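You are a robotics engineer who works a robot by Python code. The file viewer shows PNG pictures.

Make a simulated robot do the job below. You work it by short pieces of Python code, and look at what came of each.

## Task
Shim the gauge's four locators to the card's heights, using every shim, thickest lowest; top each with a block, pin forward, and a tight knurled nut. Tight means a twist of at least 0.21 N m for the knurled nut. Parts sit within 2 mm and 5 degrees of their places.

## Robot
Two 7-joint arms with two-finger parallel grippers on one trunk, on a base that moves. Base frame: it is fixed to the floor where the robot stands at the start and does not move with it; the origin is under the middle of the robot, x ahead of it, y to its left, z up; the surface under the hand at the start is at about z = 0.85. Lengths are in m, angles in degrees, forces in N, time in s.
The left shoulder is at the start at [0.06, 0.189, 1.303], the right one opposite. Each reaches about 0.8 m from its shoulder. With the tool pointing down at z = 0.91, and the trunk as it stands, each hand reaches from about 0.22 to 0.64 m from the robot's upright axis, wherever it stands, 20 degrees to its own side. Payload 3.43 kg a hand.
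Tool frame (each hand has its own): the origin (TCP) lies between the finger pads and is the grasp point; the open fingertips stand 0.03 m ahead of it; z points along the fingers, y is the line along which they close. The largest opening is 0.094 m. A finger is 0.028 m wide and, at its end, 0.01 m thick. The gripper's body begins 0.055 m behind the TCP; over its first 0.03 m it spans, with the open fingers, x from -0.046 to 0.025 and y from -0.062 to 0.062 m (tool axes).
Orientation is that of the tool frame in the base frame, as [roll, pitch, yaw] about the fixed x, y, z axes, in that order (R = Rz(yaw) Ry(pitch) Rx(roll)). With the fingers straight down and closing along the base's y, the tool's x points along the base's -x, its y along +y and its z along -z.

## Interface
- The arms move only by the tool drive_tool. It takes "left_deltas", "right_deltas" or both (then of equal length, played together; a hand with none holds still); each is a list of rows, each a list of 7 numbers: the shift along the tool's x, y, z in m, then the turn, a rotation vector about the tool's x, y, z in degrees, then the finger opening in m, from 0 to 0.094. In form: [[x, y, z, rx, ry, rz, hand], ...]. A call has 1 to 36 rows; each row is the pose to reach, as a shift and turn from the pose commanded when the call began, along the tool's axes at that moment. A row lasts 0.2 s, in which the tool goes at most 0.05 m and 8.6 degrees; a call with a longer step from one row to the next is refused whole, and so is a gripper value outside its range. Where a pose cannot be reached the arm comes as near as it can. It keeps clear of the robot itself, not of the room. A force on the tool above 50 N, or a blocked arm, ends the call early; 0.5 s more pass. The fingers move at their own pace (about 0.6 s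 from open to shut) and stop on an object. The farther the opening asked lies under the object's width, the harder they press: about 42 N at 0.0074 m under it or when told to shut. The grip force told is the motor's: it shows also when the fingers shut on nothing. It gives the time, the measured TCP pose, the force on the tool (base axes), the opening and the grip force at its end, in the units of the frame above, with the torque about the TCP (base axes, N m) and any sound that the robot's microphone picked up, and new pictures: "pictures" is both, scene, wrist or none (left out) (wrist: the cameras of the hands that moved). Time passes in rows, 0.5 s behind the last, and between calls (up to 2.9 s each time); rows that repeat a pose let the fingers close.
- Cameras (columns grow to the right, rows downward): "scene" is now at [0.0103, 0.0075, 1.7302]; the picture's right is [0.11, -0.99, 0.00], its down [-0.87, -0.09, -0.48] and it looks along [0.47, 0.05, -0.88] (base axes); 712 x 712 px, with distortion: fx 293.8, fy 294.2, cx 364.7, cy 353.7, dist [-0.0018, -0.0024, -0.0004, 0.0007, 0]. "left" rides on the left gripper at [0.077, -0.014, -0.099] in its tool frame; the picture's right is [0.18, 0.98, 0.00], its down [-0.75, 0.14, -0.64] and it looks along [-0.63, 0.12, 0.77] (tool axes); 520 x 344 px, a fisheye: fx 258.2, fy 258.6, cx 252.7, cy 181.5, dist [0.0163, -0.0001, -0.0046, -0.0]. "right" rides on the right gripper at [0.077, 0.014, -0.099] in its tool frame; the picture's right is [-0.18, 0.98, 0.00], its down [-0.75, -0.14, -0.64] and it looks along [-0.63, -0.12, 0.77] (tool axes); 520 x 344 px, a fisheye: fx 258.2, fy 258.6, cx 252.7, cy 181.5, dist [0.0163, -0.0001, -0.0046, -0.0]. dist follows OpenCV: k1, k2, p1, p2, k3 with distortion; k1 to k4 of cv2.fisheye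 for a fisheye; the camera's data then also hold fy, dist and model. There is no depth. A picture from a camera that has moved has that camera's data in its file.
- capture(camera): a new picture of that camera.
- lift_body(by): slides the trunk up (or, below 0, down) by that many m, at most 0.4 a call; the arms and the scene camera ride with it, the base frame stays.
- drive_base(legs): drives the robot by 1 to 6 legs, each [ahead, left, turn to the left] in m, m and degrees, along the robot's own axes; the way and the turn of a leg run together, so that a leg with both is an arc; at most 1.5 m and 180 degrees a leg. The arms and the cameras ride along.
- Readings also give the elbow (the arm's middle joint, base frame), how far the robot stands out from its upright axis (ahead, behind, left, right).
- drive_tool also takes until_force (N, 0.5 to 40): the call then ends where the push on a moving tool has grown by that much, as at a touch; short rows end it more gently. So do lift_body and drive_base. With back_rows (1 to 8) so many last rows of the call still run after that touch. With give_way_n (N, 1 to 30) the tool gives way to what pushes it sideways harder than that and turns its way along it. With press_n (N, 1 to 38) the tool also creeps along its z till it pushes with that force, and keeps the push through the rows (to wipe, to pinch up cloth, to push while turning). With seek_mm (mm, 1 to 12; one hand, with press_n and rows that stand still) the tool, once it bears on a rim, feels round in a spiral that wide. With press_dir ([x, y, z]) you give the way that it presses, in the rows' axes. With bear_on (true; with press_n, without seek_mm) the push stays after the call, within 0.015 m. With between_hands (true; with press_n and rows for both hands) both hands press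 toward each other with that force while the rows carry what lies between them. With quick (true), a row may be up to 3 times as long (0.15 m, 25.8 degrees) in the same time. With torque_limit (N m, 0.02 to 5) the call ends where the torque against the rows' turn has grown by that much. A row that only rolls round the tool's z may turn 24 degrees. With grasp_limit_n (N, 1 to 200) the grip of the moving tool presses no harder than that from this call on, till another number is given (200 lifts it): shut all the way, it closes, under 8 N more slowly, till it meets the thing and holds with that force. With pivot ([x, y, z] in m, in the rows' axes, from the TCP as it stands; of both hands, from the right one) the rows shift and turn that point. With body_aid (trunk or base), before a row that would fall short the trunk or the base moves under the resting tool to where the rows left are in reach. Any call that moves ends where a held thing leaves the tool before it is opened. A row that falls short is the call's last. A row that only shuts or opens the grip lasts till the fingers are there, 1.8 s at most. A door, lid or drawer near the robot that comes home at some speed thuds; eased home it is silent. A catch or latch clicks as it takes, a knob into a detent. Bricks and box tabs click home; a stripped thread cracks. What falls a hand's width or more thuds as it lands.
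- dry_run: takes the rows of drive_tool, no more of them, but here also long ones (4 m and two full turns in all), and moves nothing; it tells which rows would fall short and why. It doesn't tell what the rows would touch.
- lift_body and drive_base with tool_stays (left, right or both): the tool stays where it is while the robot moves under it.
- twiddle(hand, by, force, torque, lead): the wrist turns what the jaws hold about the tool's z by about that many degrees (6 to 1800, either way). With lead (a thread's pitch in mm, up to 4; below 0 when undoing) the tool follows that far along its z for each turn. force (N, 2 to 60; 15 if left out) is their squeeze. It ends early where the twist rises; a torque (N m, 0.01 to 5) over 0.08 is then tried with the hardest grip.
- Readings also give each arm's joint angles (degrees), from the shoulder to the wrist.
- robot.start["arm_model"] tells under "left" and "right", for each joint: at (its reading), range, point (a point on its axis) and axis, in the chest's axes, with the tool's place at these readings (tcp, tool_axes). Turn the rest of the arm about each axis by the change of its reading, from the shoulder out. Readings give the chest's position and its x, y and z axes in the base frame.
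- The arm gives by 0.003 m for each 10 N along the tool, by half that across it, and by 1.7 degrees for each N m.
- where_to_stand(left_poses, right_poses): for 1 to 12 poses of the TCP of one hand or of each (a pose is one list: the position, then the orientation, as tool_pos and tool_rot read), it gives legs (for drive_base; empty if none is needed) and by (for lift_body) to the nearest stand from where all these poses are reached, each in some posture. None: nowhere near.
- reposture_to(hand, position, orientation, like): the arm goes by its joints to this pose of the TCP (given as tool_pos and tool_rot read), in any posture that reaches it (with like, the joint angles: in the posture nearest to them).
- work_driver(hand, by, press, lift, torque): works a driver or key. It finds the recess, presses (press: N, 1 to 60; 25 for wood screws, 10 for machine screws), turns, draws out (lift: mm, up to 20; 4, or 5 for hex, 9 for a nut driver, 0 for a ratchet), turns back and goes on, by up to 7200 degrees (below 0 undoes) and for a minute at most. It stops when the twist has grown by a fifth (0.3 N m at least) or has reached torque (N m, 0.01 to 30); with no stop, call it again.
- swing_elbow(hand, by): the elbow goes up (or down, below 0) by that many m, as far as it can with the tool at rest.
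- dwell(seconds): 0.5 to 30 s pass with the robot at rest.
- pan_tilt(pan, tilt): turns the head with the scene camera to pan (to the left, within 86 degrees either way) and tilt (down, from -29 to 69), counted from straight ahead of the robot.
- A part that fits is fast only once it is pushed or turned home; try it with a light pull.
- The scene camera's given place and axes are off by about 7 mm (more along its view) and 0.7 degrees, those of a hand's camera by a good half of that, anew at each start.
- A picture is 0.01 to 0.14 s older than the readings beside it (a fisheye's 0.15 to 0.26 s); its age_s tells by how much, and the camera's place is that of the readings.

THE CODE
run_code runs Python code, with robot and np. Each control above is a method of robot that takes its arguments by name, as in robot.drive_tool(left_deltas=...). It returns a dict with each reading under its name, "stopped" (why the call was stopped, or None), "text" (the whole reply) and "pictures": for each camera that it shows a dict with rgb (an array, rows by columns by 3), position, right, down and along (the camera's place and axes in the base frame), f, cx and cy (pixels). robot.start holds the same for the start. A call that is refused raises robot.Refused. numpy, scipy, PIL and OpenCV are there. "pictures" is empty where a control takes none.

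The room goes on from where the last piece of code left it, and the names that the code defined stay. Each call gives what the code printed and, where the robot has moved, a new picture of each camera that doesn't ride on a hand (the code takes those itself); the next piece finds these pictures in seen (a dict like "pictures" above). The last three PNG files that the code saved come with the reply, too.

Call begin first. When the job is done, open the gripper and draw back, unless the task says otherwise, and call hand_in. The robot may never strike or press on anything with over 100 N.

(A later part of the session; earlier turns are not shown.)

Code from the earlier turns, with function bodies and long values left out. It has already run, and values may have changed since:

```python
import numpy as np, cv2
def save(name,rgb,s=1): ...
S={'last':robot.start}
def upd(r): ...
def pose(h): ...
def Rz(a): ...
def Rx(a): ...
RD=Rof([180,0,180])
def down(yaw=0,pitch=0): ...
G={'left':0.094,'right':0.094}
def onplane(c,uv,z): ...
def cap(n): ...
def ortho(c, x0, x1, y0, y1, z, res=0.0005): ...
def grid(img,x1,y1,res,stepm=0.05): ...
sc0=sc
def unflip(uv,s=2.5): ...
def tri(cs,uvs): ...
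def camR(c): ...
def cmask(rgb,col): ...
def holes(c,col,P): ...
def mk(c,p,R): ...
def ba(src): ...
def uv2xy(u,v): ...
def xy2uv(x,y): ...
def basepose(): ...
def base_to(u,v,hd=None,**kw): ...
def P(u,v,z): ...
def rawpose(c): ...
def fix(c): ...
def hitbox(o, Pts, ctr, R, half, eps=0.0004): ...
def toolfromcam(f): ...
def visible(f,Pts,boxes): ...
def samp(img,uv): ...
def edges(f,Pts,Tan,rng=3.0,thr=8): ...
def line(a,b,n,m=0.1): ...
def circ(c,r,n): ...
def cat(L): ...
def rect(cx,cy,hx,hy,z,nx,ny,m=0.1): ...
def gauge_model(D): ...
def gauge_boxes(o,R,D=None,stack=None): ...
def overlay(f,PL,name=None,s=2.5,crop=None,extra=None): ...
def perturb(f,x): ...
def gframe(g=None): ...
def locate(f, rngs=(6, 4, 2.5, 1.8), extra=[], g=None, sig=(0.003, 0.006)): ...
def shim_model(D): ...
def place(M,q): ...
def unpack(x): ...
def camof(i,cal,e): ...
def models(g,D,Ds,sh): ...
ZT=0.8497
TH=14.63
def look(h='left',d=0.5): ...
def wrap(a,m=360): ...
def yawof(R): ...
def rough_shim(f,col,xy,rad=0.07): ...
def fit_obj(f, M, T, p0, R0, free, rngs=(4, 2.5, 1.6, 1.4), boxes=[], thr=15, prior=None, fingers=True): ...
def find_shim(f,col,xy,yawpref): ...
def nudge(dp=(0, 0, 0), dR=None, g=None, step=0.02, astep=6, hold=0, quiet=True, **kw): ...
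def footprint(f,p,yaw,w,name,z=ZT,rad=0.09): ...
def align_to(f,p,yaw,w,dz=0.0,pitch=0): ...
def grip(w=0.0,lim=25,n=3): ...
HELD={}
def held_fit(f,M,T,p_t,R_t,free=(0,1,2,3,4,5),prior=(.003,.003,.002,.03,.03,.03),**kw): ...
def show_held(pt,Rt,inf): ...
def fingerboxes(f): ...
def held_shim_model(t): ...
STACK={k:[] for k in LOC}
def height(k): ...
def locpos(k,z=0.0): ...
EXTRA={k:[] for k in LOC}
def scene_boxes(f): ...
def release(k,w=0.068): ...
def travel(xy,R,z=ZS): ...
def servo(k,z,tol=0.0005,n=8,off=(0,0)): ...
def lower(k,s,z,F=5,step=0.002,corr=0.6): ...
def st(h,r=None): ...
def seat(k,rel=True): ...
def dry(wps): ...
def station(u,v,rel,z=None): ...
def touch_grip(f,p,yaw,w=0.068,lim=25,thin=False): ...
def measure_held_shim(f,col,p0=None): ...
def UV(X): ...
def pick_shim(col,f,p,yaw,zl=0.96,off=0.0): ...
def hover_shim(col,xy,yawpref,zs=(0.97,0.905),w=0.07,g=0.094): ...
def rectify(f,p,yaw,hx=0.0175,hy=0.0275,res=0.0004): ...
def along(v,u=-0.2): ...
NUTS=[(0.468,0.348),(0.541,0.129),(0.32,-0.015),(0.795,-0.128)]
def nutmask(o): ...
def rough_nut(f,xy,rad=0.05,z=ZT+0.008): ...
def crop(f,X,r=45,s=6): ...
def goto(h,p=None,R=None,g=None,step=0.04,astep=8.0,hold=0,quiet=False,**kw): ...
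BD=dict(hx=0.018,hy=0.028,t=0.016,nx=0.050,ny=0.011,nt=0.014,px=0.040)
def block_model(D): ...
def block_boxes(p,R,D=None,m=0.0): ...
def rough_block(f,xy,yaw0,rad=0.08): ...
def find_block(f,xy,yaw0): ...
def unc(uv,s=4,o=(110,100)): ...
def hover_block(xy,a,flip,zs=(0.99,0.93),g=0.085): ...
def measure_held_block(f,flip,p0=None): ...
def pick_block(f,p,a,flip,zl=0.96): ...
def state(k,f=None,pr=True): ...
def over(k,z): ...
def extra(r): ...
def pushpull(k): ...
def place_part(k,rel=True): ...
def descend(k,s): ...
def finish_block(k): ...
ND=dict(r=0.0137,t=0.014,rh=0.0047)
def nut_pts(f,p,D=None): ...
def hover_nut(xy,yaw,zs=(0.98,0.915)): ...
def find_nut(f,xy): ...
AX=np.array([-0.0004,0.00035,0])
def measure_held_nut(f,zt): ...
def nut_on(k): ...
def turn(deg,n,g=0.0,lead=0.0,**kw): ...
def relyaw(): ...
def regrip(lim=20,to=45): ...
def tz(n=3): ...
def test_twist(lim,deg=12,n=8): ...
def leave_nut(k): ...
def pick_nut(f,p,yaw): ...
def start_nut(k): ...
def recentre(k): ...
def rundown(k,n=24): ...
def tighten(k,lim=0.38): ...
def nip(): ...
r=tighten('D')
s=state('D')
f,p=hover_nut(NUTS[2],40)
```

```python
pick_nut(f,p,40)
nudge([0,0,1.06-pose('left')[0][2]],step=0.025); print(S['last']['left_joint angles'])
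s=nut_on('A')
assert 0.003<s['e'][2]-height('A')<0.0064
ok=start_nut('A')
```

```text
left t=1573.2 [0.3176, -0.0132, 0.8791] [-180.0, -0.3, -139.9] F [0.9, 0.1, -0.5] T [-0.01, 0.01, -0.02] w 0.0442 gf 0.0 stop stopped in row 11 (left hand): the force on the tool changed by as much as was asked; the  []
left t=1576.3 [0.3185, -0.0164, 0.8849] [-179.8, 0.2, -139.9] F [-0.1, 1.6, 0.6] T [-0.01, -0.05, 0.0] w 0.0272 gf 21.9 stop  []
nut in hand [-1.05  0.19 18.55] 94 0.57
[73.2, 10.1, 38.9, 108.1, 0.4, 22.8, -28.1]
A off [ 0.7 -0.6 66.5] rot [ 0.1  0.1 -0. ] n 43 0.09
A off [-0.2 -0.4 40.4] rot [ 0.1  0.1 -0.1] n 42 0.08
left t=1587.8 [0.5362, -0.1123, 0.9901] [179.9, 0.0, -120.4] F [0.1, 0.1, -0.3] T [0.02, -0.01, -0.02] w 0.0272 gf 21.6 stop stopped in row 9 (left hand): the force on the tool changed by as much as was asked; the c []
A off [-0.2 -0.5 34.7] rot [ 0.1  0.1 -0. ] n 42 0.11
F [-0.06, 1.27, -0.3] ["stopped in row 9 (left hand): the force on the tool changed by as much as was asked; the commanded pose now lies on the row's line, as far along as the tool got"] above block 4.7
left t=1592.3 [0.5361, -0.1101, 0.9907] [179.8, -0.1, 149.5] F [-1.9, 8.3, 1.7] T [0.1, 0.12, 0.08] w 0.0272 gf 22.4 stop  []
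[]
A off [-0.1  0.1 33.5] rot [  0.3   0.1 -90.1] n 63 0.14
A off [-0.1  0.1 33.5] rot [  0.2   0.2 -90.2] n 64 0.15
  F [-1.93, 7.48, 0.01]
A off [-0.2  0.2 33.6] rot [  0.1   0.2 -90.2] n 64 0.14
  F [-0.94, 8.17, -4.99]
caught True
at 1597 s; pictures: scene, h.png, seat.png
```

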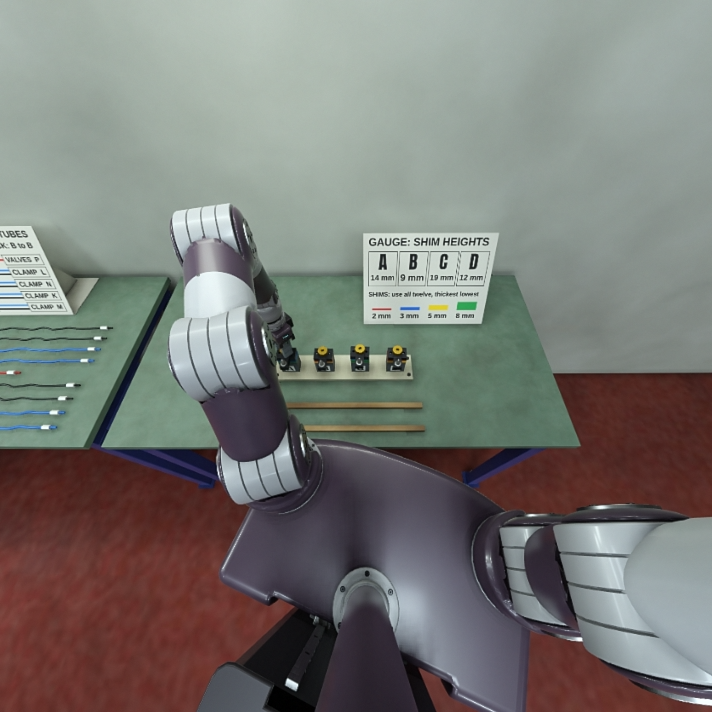

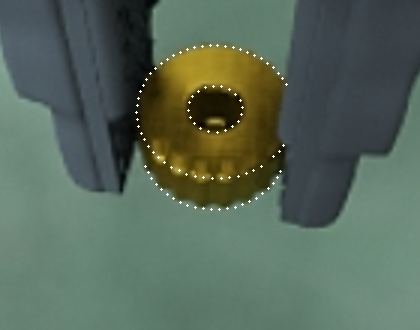

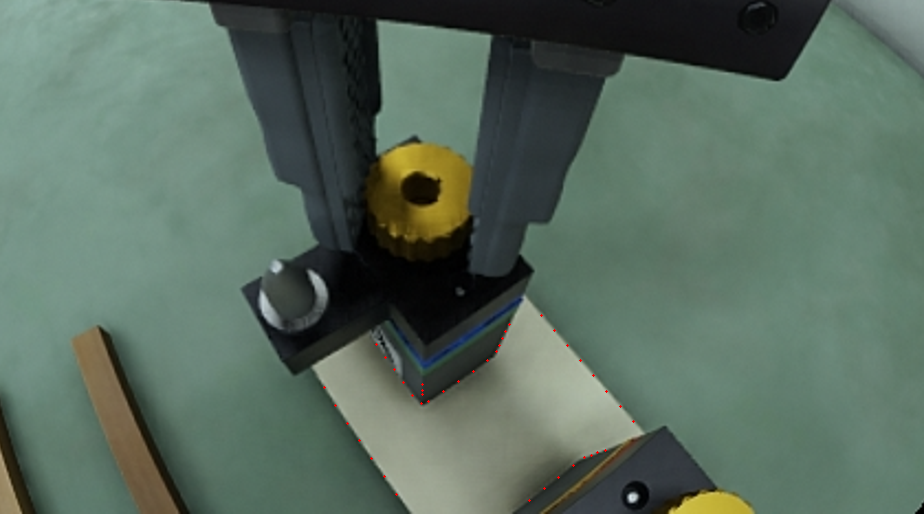

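```python
recentre('A'); r=rundown('A'); s=state('A')
assert r['stopped'] and abs(s['e'][2]-height('A'))<0.002
r=tighten('A'); s=state('A'); overlay(s['f'],[],'seat.png',1.8,(80,110,500,344))
```

```text
A off [-0.4 -0.7 34.3] rot [ 0.2 -0.1 -0.1] n 88 0.12
A off [-0.5  0.3 34.7] rot [ 0.2 -0.  -0.2] n 88 0.13
A off [-0.1 -0.5 34.1] rot [ 0.2 -0.  -0.1] n 88 0.15
15 [(0.9912, 0.04, 2.1), (0.9904, -0.01, 3.4), (0.9906, 0.0, 2.4), (0.9913, 0.03, 3.5), (0.9903, 0.02, 2.2), (0.9911, 0.0, 4.4), (0.9893, 0.02, 3.3), (0.9876, 0.02, 3.0), (0.988, -0.02, 3.7), (0.9884, 0.03, 3.8), (0.9875, 0.02, 3.3), (0.9882, 0.04, 3.1), (0.9871, 0.05, 4.6), (0.9879, 0.06, 4.9), (0.9866, -0.09, 3.7)] ['stopped in row 9 (left hand): the torque grew by the amount asked; the commanded pose is now the measured one']
A off [-0.6  0.8 29.9] rot [ -0.1  -0.1 -43.4] n 72 0.16
turned 83.6 Tz 0.26 []
turned 45.6 Tz -0.21 ['stopped in row 20 (left hand): the torque grew by the amount asked; the commanded pose is now the measured one']
turned 11.2 Tz -0.19 ['stopped in row 6 (left hand): the torque grew by the amount asked; the commanded pose is now the measured one']
turned 12.8 Tz -0.17 ['stopped in row 7 (left hand): the torque grew by the amount asked; the commanded pose is now the measured one']
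limit 0.32 start Tz -0.01 turned 11.1 Tz -0.07 ['stopped in row 8 (left hand): the torque grew by the amount asked; the commanded pose is now the measured one']
A off [-0.1  0.1 31.4] rot [-0.1 -0.4 29.3] n 46 0.12
at 1719 s; pictures: scene, seat.png
```

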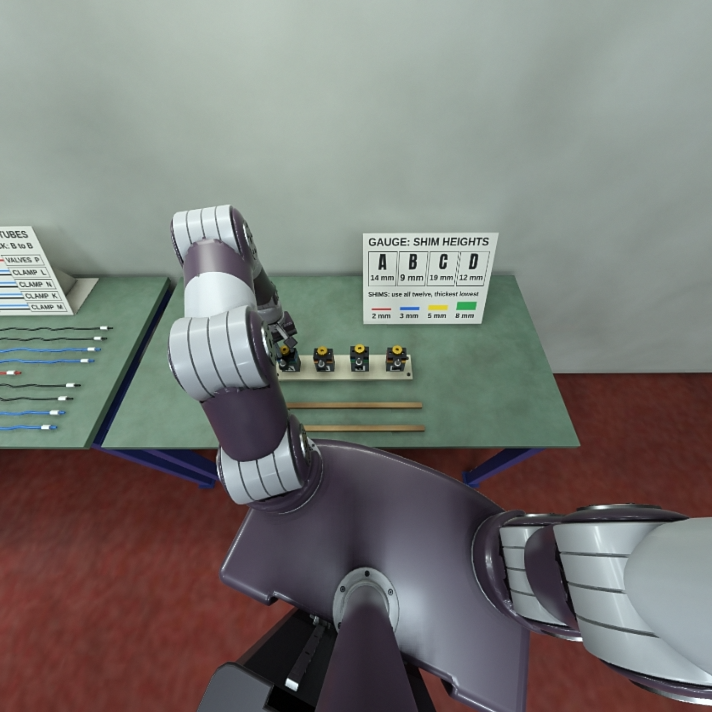

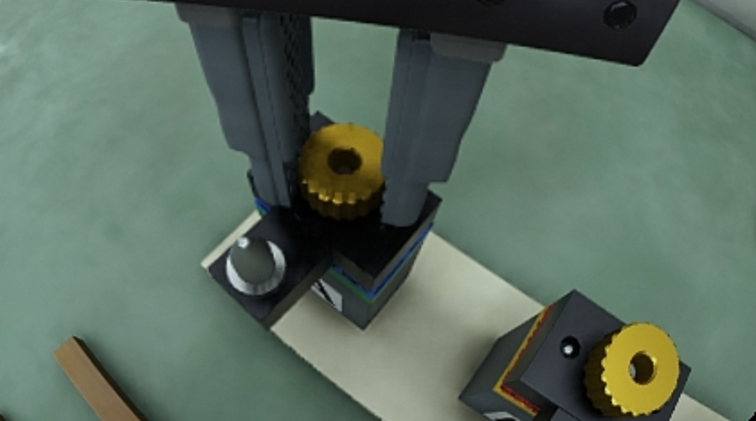

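```python
G['left']=0.037; upd(robot.drive_tool(left_deltas=[[0,0,0,0,0,0,0.037]])); nudge([0,0,-0.0022],hold=1); recentre('A')
def logtwist(n=10,step=2.0,to=20):
    upd(robot.drive_tool(left_deltas=[[0,0,0,0,0,0,0.037]])); t0=tz(3)
    regrip(lim=200,to=to); L=[]
    for i in range(n):
        r=turn(step,1); L.append((round(float(relyaw()),1),round(r['left_torque'][2]-t0,2),r['left_gripper_width']))
        if extra(r): print(extra(r))
        if L[-1][1]>0.42: break
    print('zero',round(t0,3),L)
logtwist()
```

```text
A off [-0.2  0.3 29.3] rot [-0.2 -0.2  0.3] n 88 0.13
zero -0.01 [(18.8, 0.41, 0.0266), (16.8, 0.39, 0.0266), (14.7, 0.43, 0.0266)]
at 1727 s; pictures: scene
```

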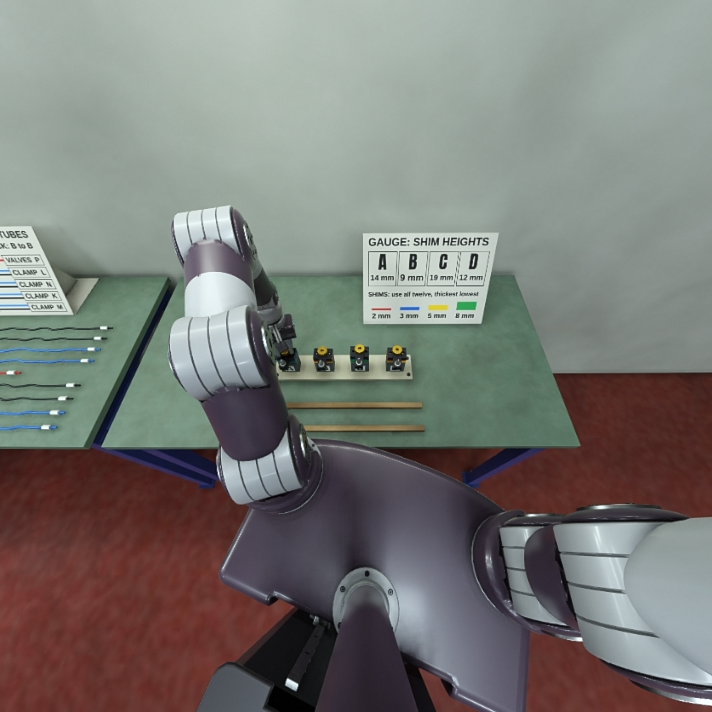

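```python
leave_nut('A')
def recheck(k):
    HELD.update(p=AX+[0,0,0.018],R=RD.T,t=ND['H'],boxes=[((0,0,-0.009),(0.017,0.017,0.011))],col='nut',TG=np.eye(3))
    p_,R_=over(k,height(k)+0.035); G['left']=0.042; travel(p_,R_,1.06); goto('left',p_,R_,quiet=True)
    s=servo(k,height(k)+0.018,tol=0.0006); o,R=gframe()
    r=nudge(R@(np.array([0,0,height(k)-0.0005])-s['e']),step=0.003,until_force=4); assert not r['stopped']
    recentre(k); logtwist(n=3)
    STACK[k].pop(); EXTRA[k].pop(); leave_nut(k)
for k in 'BCD': recheck(k)
```

```text
B off [ 0.8  2.  60.1] rot [ 0.1 -0.2 -0.1] n 120 0.16
B off [-0.5 -0.1 43.9] rot [ 0.1 -0.1 -0.1] n 121 0.13
B off [ 0.1 -0.3 24.5] rot [ 0.2 -0.1  0.1] n 112 0.13
zero 0.0 [(18.7, 0.38, 0.026), (16.6, 0.38, 0.026), (14.9, 0.37, 0.0259)]
C off [ 1.7  0.3 68.2] rot [ 0.  -0.2 -0. ] n 122 0.09
C off [ 0.   0.7 53.2] rot [-0.  -0.2 -0. ] n 128 0.13
C off [-0.4  0.  53.5] rot [-0.  -0.3 -0. ] n 128 0.13
C off [-0.7 -0.8 34.4] rot [ 0.  -0.2 -0. ] n 127 0.12
C off [-0.5 -0.  34. ] rot [ 0.  -0.2 -0. ] n 125 0.13
zero -0.01 [(18.8, 0.27, 0.0269), (16.7, 0.24, 0.0266), (14.6, 0.17, 0.0265)]
D off [ 0.2  0.4 61.5] rot [ 0.1  0.1 -0.2] n 92 0.15
D off [-0.7 -0.4 46.2] rot [ 0.1  0.1 -0.2] n 89 0.11
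D off [-0.   0.6 46.5] rot [ 0.1  0.1 -0.2] n 88 0.11
D off [ 0.9 -1.1 27.4] rot [ 0.2 -0.3 -0.2] n 94 0.12
D off [ 0.2 -0.  26.5] rot [ 0.2 -0.3 -0.2] n 99 0.13
zero 0.003 [(19.3, 0.41, 0.0265), (17.3, 0.35, 0.0265), (15.1, 0.38, 0.0265)]
at 1784 s; pictures: scene
```

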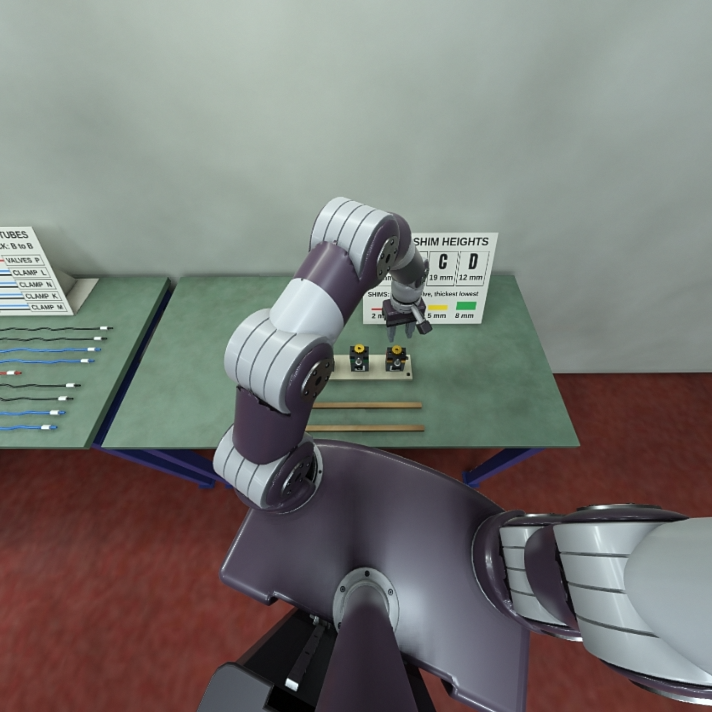

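```python
def recheck(k,n=3):
    HELD.update(p=AX+[0,0,0.018],R=RD.T,t=ND['H'],boxes=[((0,0,-0.009),(0.017,0.017,0.011))],col='nut',TG=np.eye(3))
    p_,R_=over(k,height(k)+0.035); G['left']=0.042; travel(p_,R_,1.06); goto('left',p_,R_,quiet=True)
    s=servo(k,height(k)+0.018,tol=0.0006); o,R=gframe()
    r=nudge(R@(np.array([0,0,height(k)-0.0005])-s['e']),step=0.003,until_force=4); assert not r['stopped']
    recentre(k); logtwist(n=n,to=15)
recheck('C',10)
```

```text
C off [ 2.1 -0.5 69.4] rot [0.4 0.2 0.3] n 122 0.1
C off [ 0.1 -0.6 52.4] rot [-0.1  0.2  0.3] n 126 0.11
C off [ 1.  -0.2 52.9] rot [-0.1  0.2  0.3] n 121 0.12
C off [ 0.7 -0.8 54.1] rot [-0.1  0.2  0.3] n 122 0.1
C off [ 0.1 -0.1 52.6] rot [-0.1  0.2  0.3] n 125 0.11
C off [-0.6 -0.  35. ] rot [ 0.   0.1 -0.2] n 123 0.11
C off [ 0.5  0.6 34.9] rot [ 0.   0.1 -0.2] n 121 0.12
C off [ 0.3 -0.  35.1] rot [ 0.   0.1 -0.2] n 120 0.14
zero -0.01 [(13.6, 0.16, 0.0265), (11.2, 0.1, 0.0263), (9.3, 0.09, 0.0262), (7.7, 0.26, 0.0259), (5.9, 0.37, 0.026), (4.0, 0.45, 0.026)]
at 1802 s; pictures: scene
```

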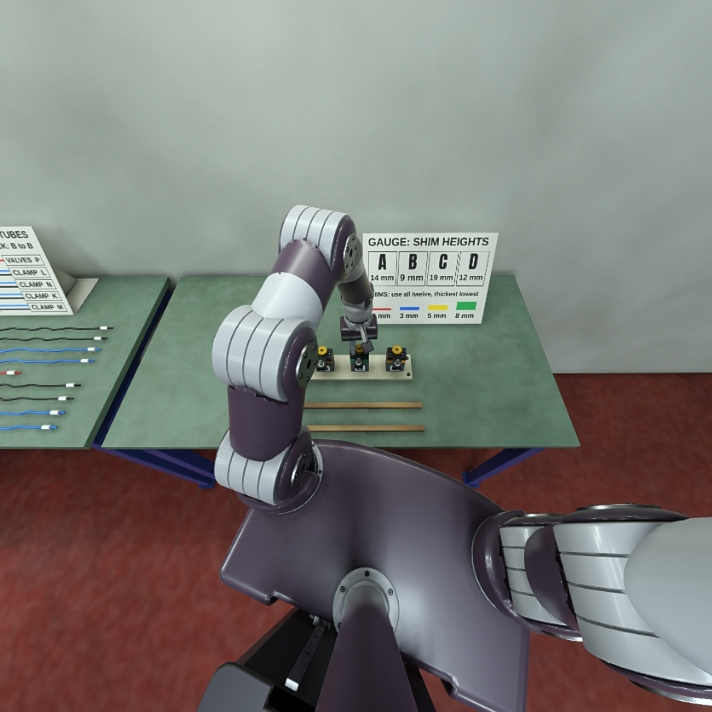

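```python
STACK['C'].pop(); EXTRA['C'].pop(); leave_nut('C')
M,T=block_model(BD); o,Rg=gframe(); crops=[]
for k in 'ABCD':
    goto('left',locpos(k)*[1,1,0]+Rg@[-0.02,0,0]+[0,0,1.05],down(TH),g=0.094,quiet=True); f=look()
    fc,inf=locate(f,extra=scene_boxes(f),rngs=(5,3,2,1.6),sig=(0.0012,0.0015))
    p0=locpos(k,height(k)); bx=lambda p,R:block_boxes(p,R)+[(p+[0,0,0.0095],R,(0.0155,0.0155,0.0095))]
    p,R,i2=fit_obj(fc,M,T,p0,Rg@Rz(180),[0,1,2,5],rngs=(3,2,1.5),boxes=bx,thr=8,prior=[.003,.003,.002,1,1,.1])
    print(k,STACK[k],'block off mm',(Rg.T@(p-p0)*1e3).round(1),'yaw',np.degrees(i2['x'][5]).round(2),i2['n'],round(i2['med'],2))
for k in 'ABCD':
    goto('left',locpos(k)*[1,1,0]+Rg@[-0.075,0.035,0]+[0,0,1.02],down(TH-15,-25),quiet=True); f=look()
    crops.append(crop(f,locpos(k,0.012),58,3))
save('k0.png',np.hstack(crops)); print(S['last']['left_joint angles'])
```

```text
A ['green', 'blue', 'blue', 'block', 'nut'] block off mm [ 0.3  0.3 -0.2] yaw -1.84 92 0.13
B ['yellow', 'red', 'red', 'block', 'nut'] block off mm [ 0.3  0.1 -0.4] yaw -1.96 94 0.12
C ['green', 'green', 'blue', 'block', 'nut'] block off mm [ 0.3  0.5 -0.5] yaw -1.88 96 0.12
D ['yellow', 'yellow', 'red', 'block', 'nut'] block off mm [ 0.3 -0.5 -0.8] yaw -1.35 92 0.15
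Traceback (most recent call last):
  File "code91", line 11, in <module>
    goto('left',locpos(k)*[1,1,0]+Rg@[-0.075,0.035,0]+[0,0,1.02],down(TH-15,-25),quiet=True); f=look()
    ~~~~^^^^^^^^^^^^^^^^^^^^^^^^^^^^^^^^^^^^^^^^^^^^^^^^^^^^^^^^^^^^^^^^^^^^^^^^^^^^^^^^^^^^
  File "code58", line 6, in goto
    if bad or (r['stopped'] and not kw): raise RuntimeError(str(bad)+str(r['stopped']))
                                         ^^^^^^^^^^^^^^^^^^^^^^^^^^^^^^^^^^^^^^^^^^^^^^
RuntimeError: ['left hand out of reach, approached as far as the arm can: row 3 (row 3: joint 2, 5 at its end (1 is at the shoulder); short by 0.022 m and 1.0 degrees)']None
at 1819 s; pictures: scene
```

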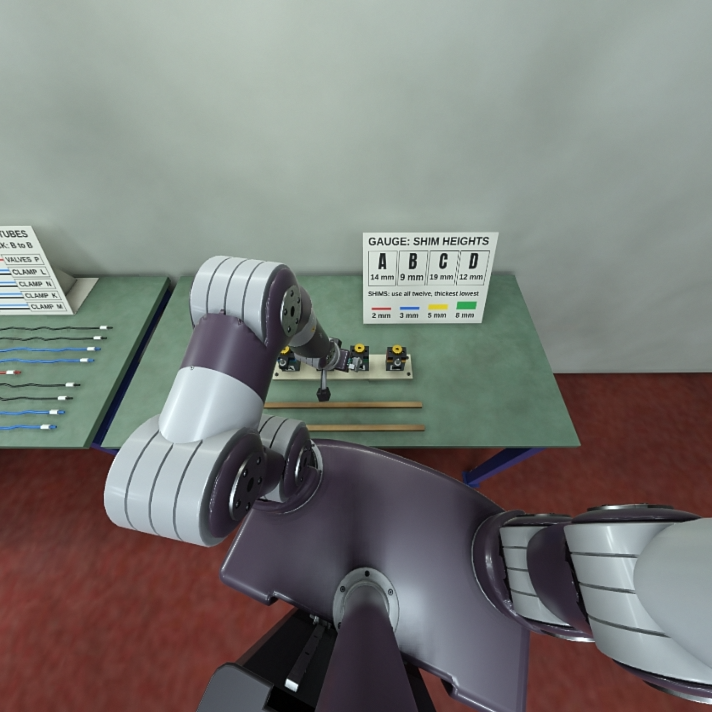

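```python
r=upd(robot.dwell(seconds=0.5)); st('left'); print(r['left_joint angles'],UV(pose('left')[0]),extra(r))
print(len(crops)); 
r=upd(robot.lift_body(by=0.09)); st('left')
b=basepose(); Rb=Rz(b[2]); pb=np.r_[b[:2],0]
r=upd(robot.reposture_to(hand='left',position=[float(x) for x in P(0.46,-0.30,1.16)],orientation=[180,0,TH-180],like=[25,20,25,105,0,30,10])); st('left'); print(r['left_joint angles'],extra(r))
if crops: save('k0.png',np.hstack(crops))
```

```text
left t=1819.7 [0.5057, -0.2872, 1.0189] [-179.7, 25.1, 179.7] F [0.3, 0.1, 0.6] T [0.01, -0.02, -0.01] w 0.0938 gf 0.0 stop  []
[9.8, -18.8, 82.8, 99.5, 164.1, 8.8, -168.7] [[ 0.4168 -0.4056  1.0189]] []
2
left t=1821.5 [0.5059, -0.2876, 1.1096] [-179.7, 25.1, 179.7] F [-0.1, -0.4, 0.3] T [-0.01, -0.01, 0.04] w 0.0938 gf 0.1 stop  []
left t=1824.8 [0.5212, -0.1741, 1.1589] [-179.9, 0.0, -165.5] F [0.3, 0.0, -0.2] T [0.04, 0.05, 0.0] w 0.0938 gf 0.0 stop  []
[27.4, 20.1, 25.5, 108.2, 0.2, 26.1, -7.9] []
at 1825 s; pictures: scene, k0.png
```

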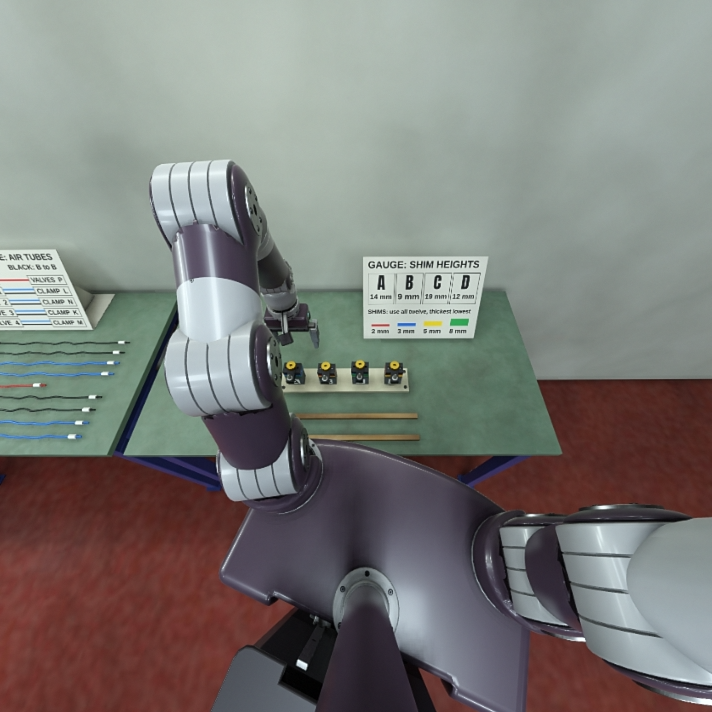

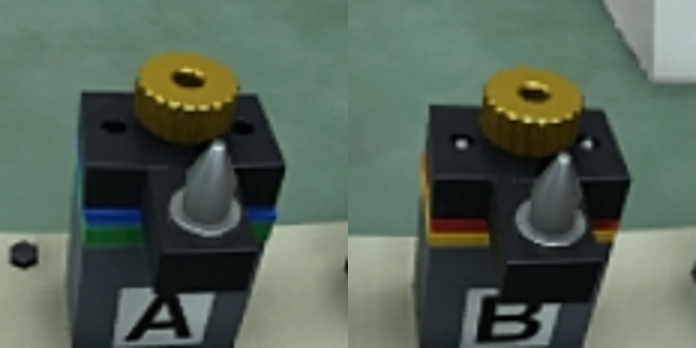

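```python
goto('left',P(0.43,-0.515,1.12),down(TH),quiet=True)
goto('left',P(0.41,-0.515,1.035),down(TH),quiet=True); f=look(); overlay(f,[],'k0.png',3,(110,110,420,290))
goto('left',P(0.41,-0.515,1.2),down(TH),quiet=True)
b=basepose(); Rb=Rz(b[2]); pb=np.r_[b[:2],0]
goto('left',pb+Rb@[0.36,0.25,1.25],Rb@down(0),quiet=True)
goto('left',pb+Rb@[0.15,0.47,1.27],Rb@down(40),quiet=True)
base_to(-0.12,-0.45,basepose()[2])
upd(robot.drive_base(legs=[[0,0,float(TH-basepose()[2])]]))
r=upd(robot.pan_tilt(pan=0,tilt=50)); c=r['pictures']['scene']; st('left'); st('right')
print('card corners now/then',UV(onplane(sc0,[(440,326),(535,307)],ZT)))
save('k1.png',c['rgb'][230:470,150:560],3)
```

```text
base [-0.0003 -0.4682 -5.4   ] uv [-0.119 -0.453] stop None
left t=1838.2 [0.0257, 0.0265, 1.2722] [180.0, 0.1, -125.9] F [-0.2, -0.8, 0.4] T [-0.01, 0.02, 0.0] w 0.0938 gf 0.0 stop  []
right t=1838.2 [0.2361, -0.8415, 1.3415] [-179.9, 0.1, 167.6] F [-0.2, 0.5, -1.1] T [-0.02, 0.01, -0.03] w 0.0941 gf 0.1 stop  []
card corners now/then [[ 0.6715 -0.4836  0.8497]
 [ 0.6671 -0.9056  0.8497]]
at 1838 s; pictures: scene, k0.png, k1.png
```

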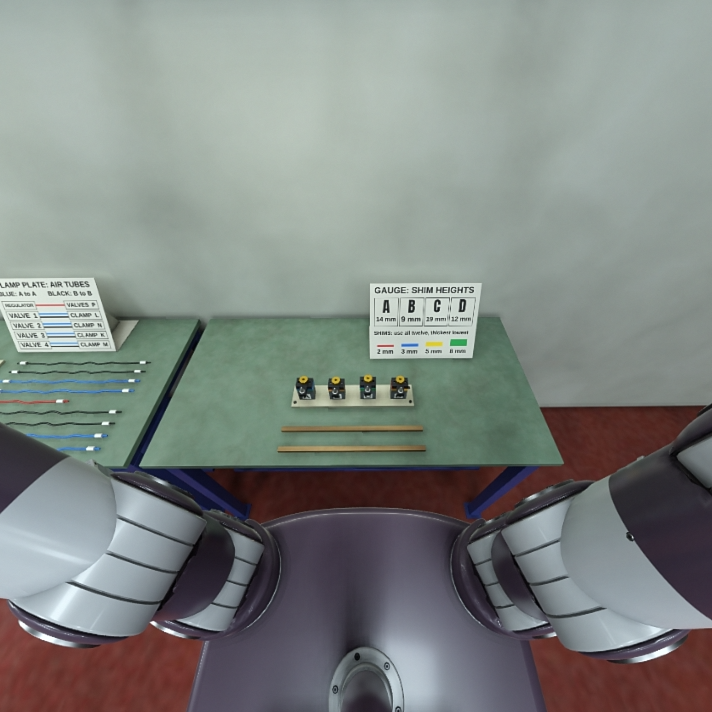

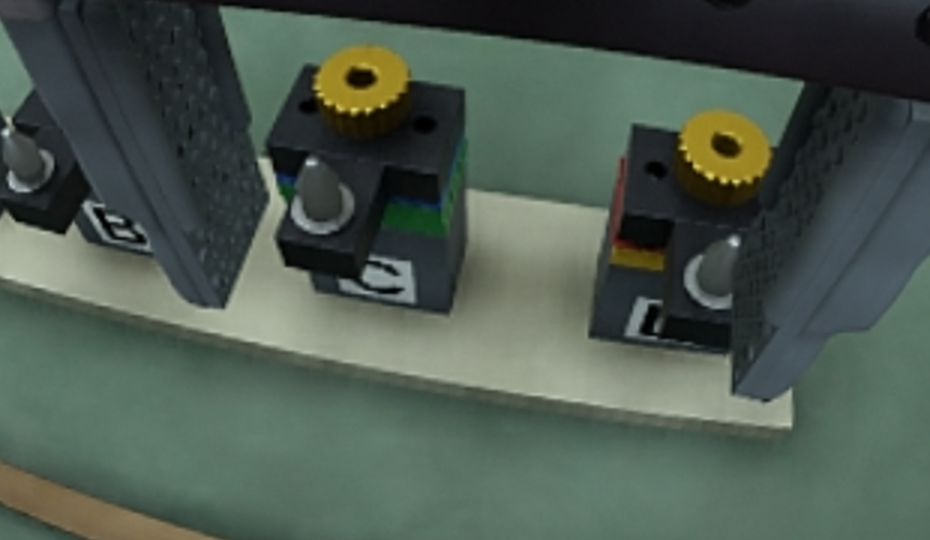

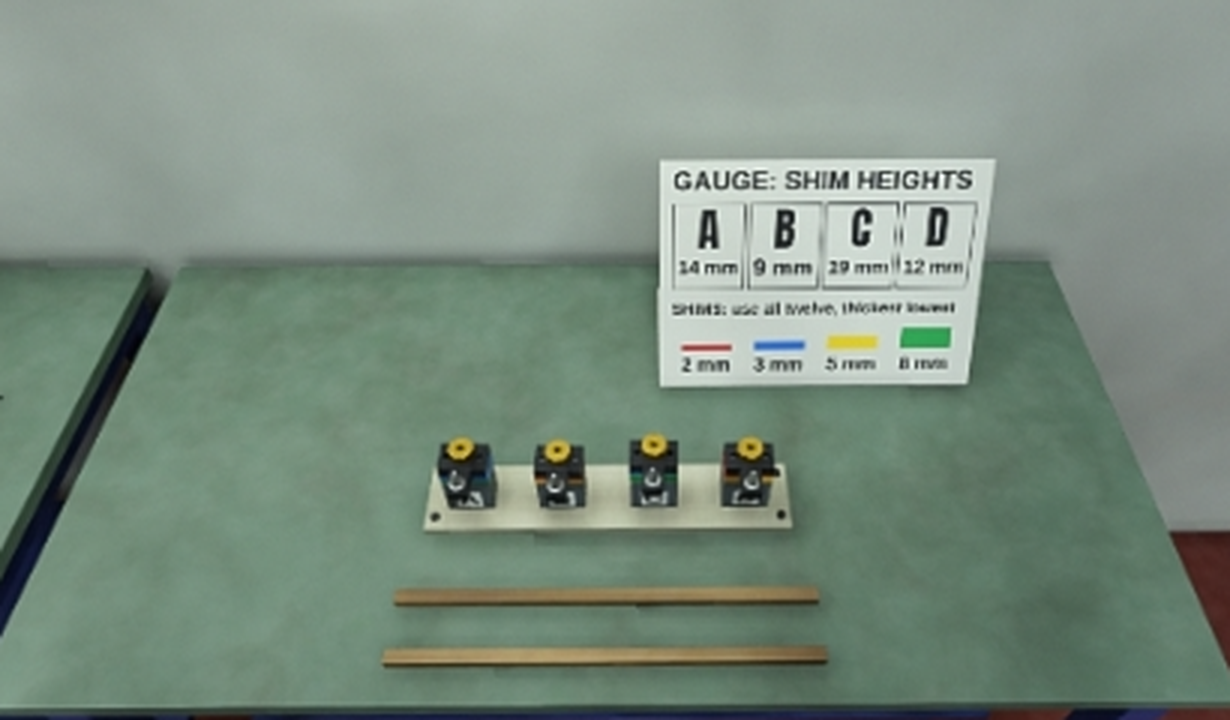

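Request:
hand_in()

```text
Handed in.
```

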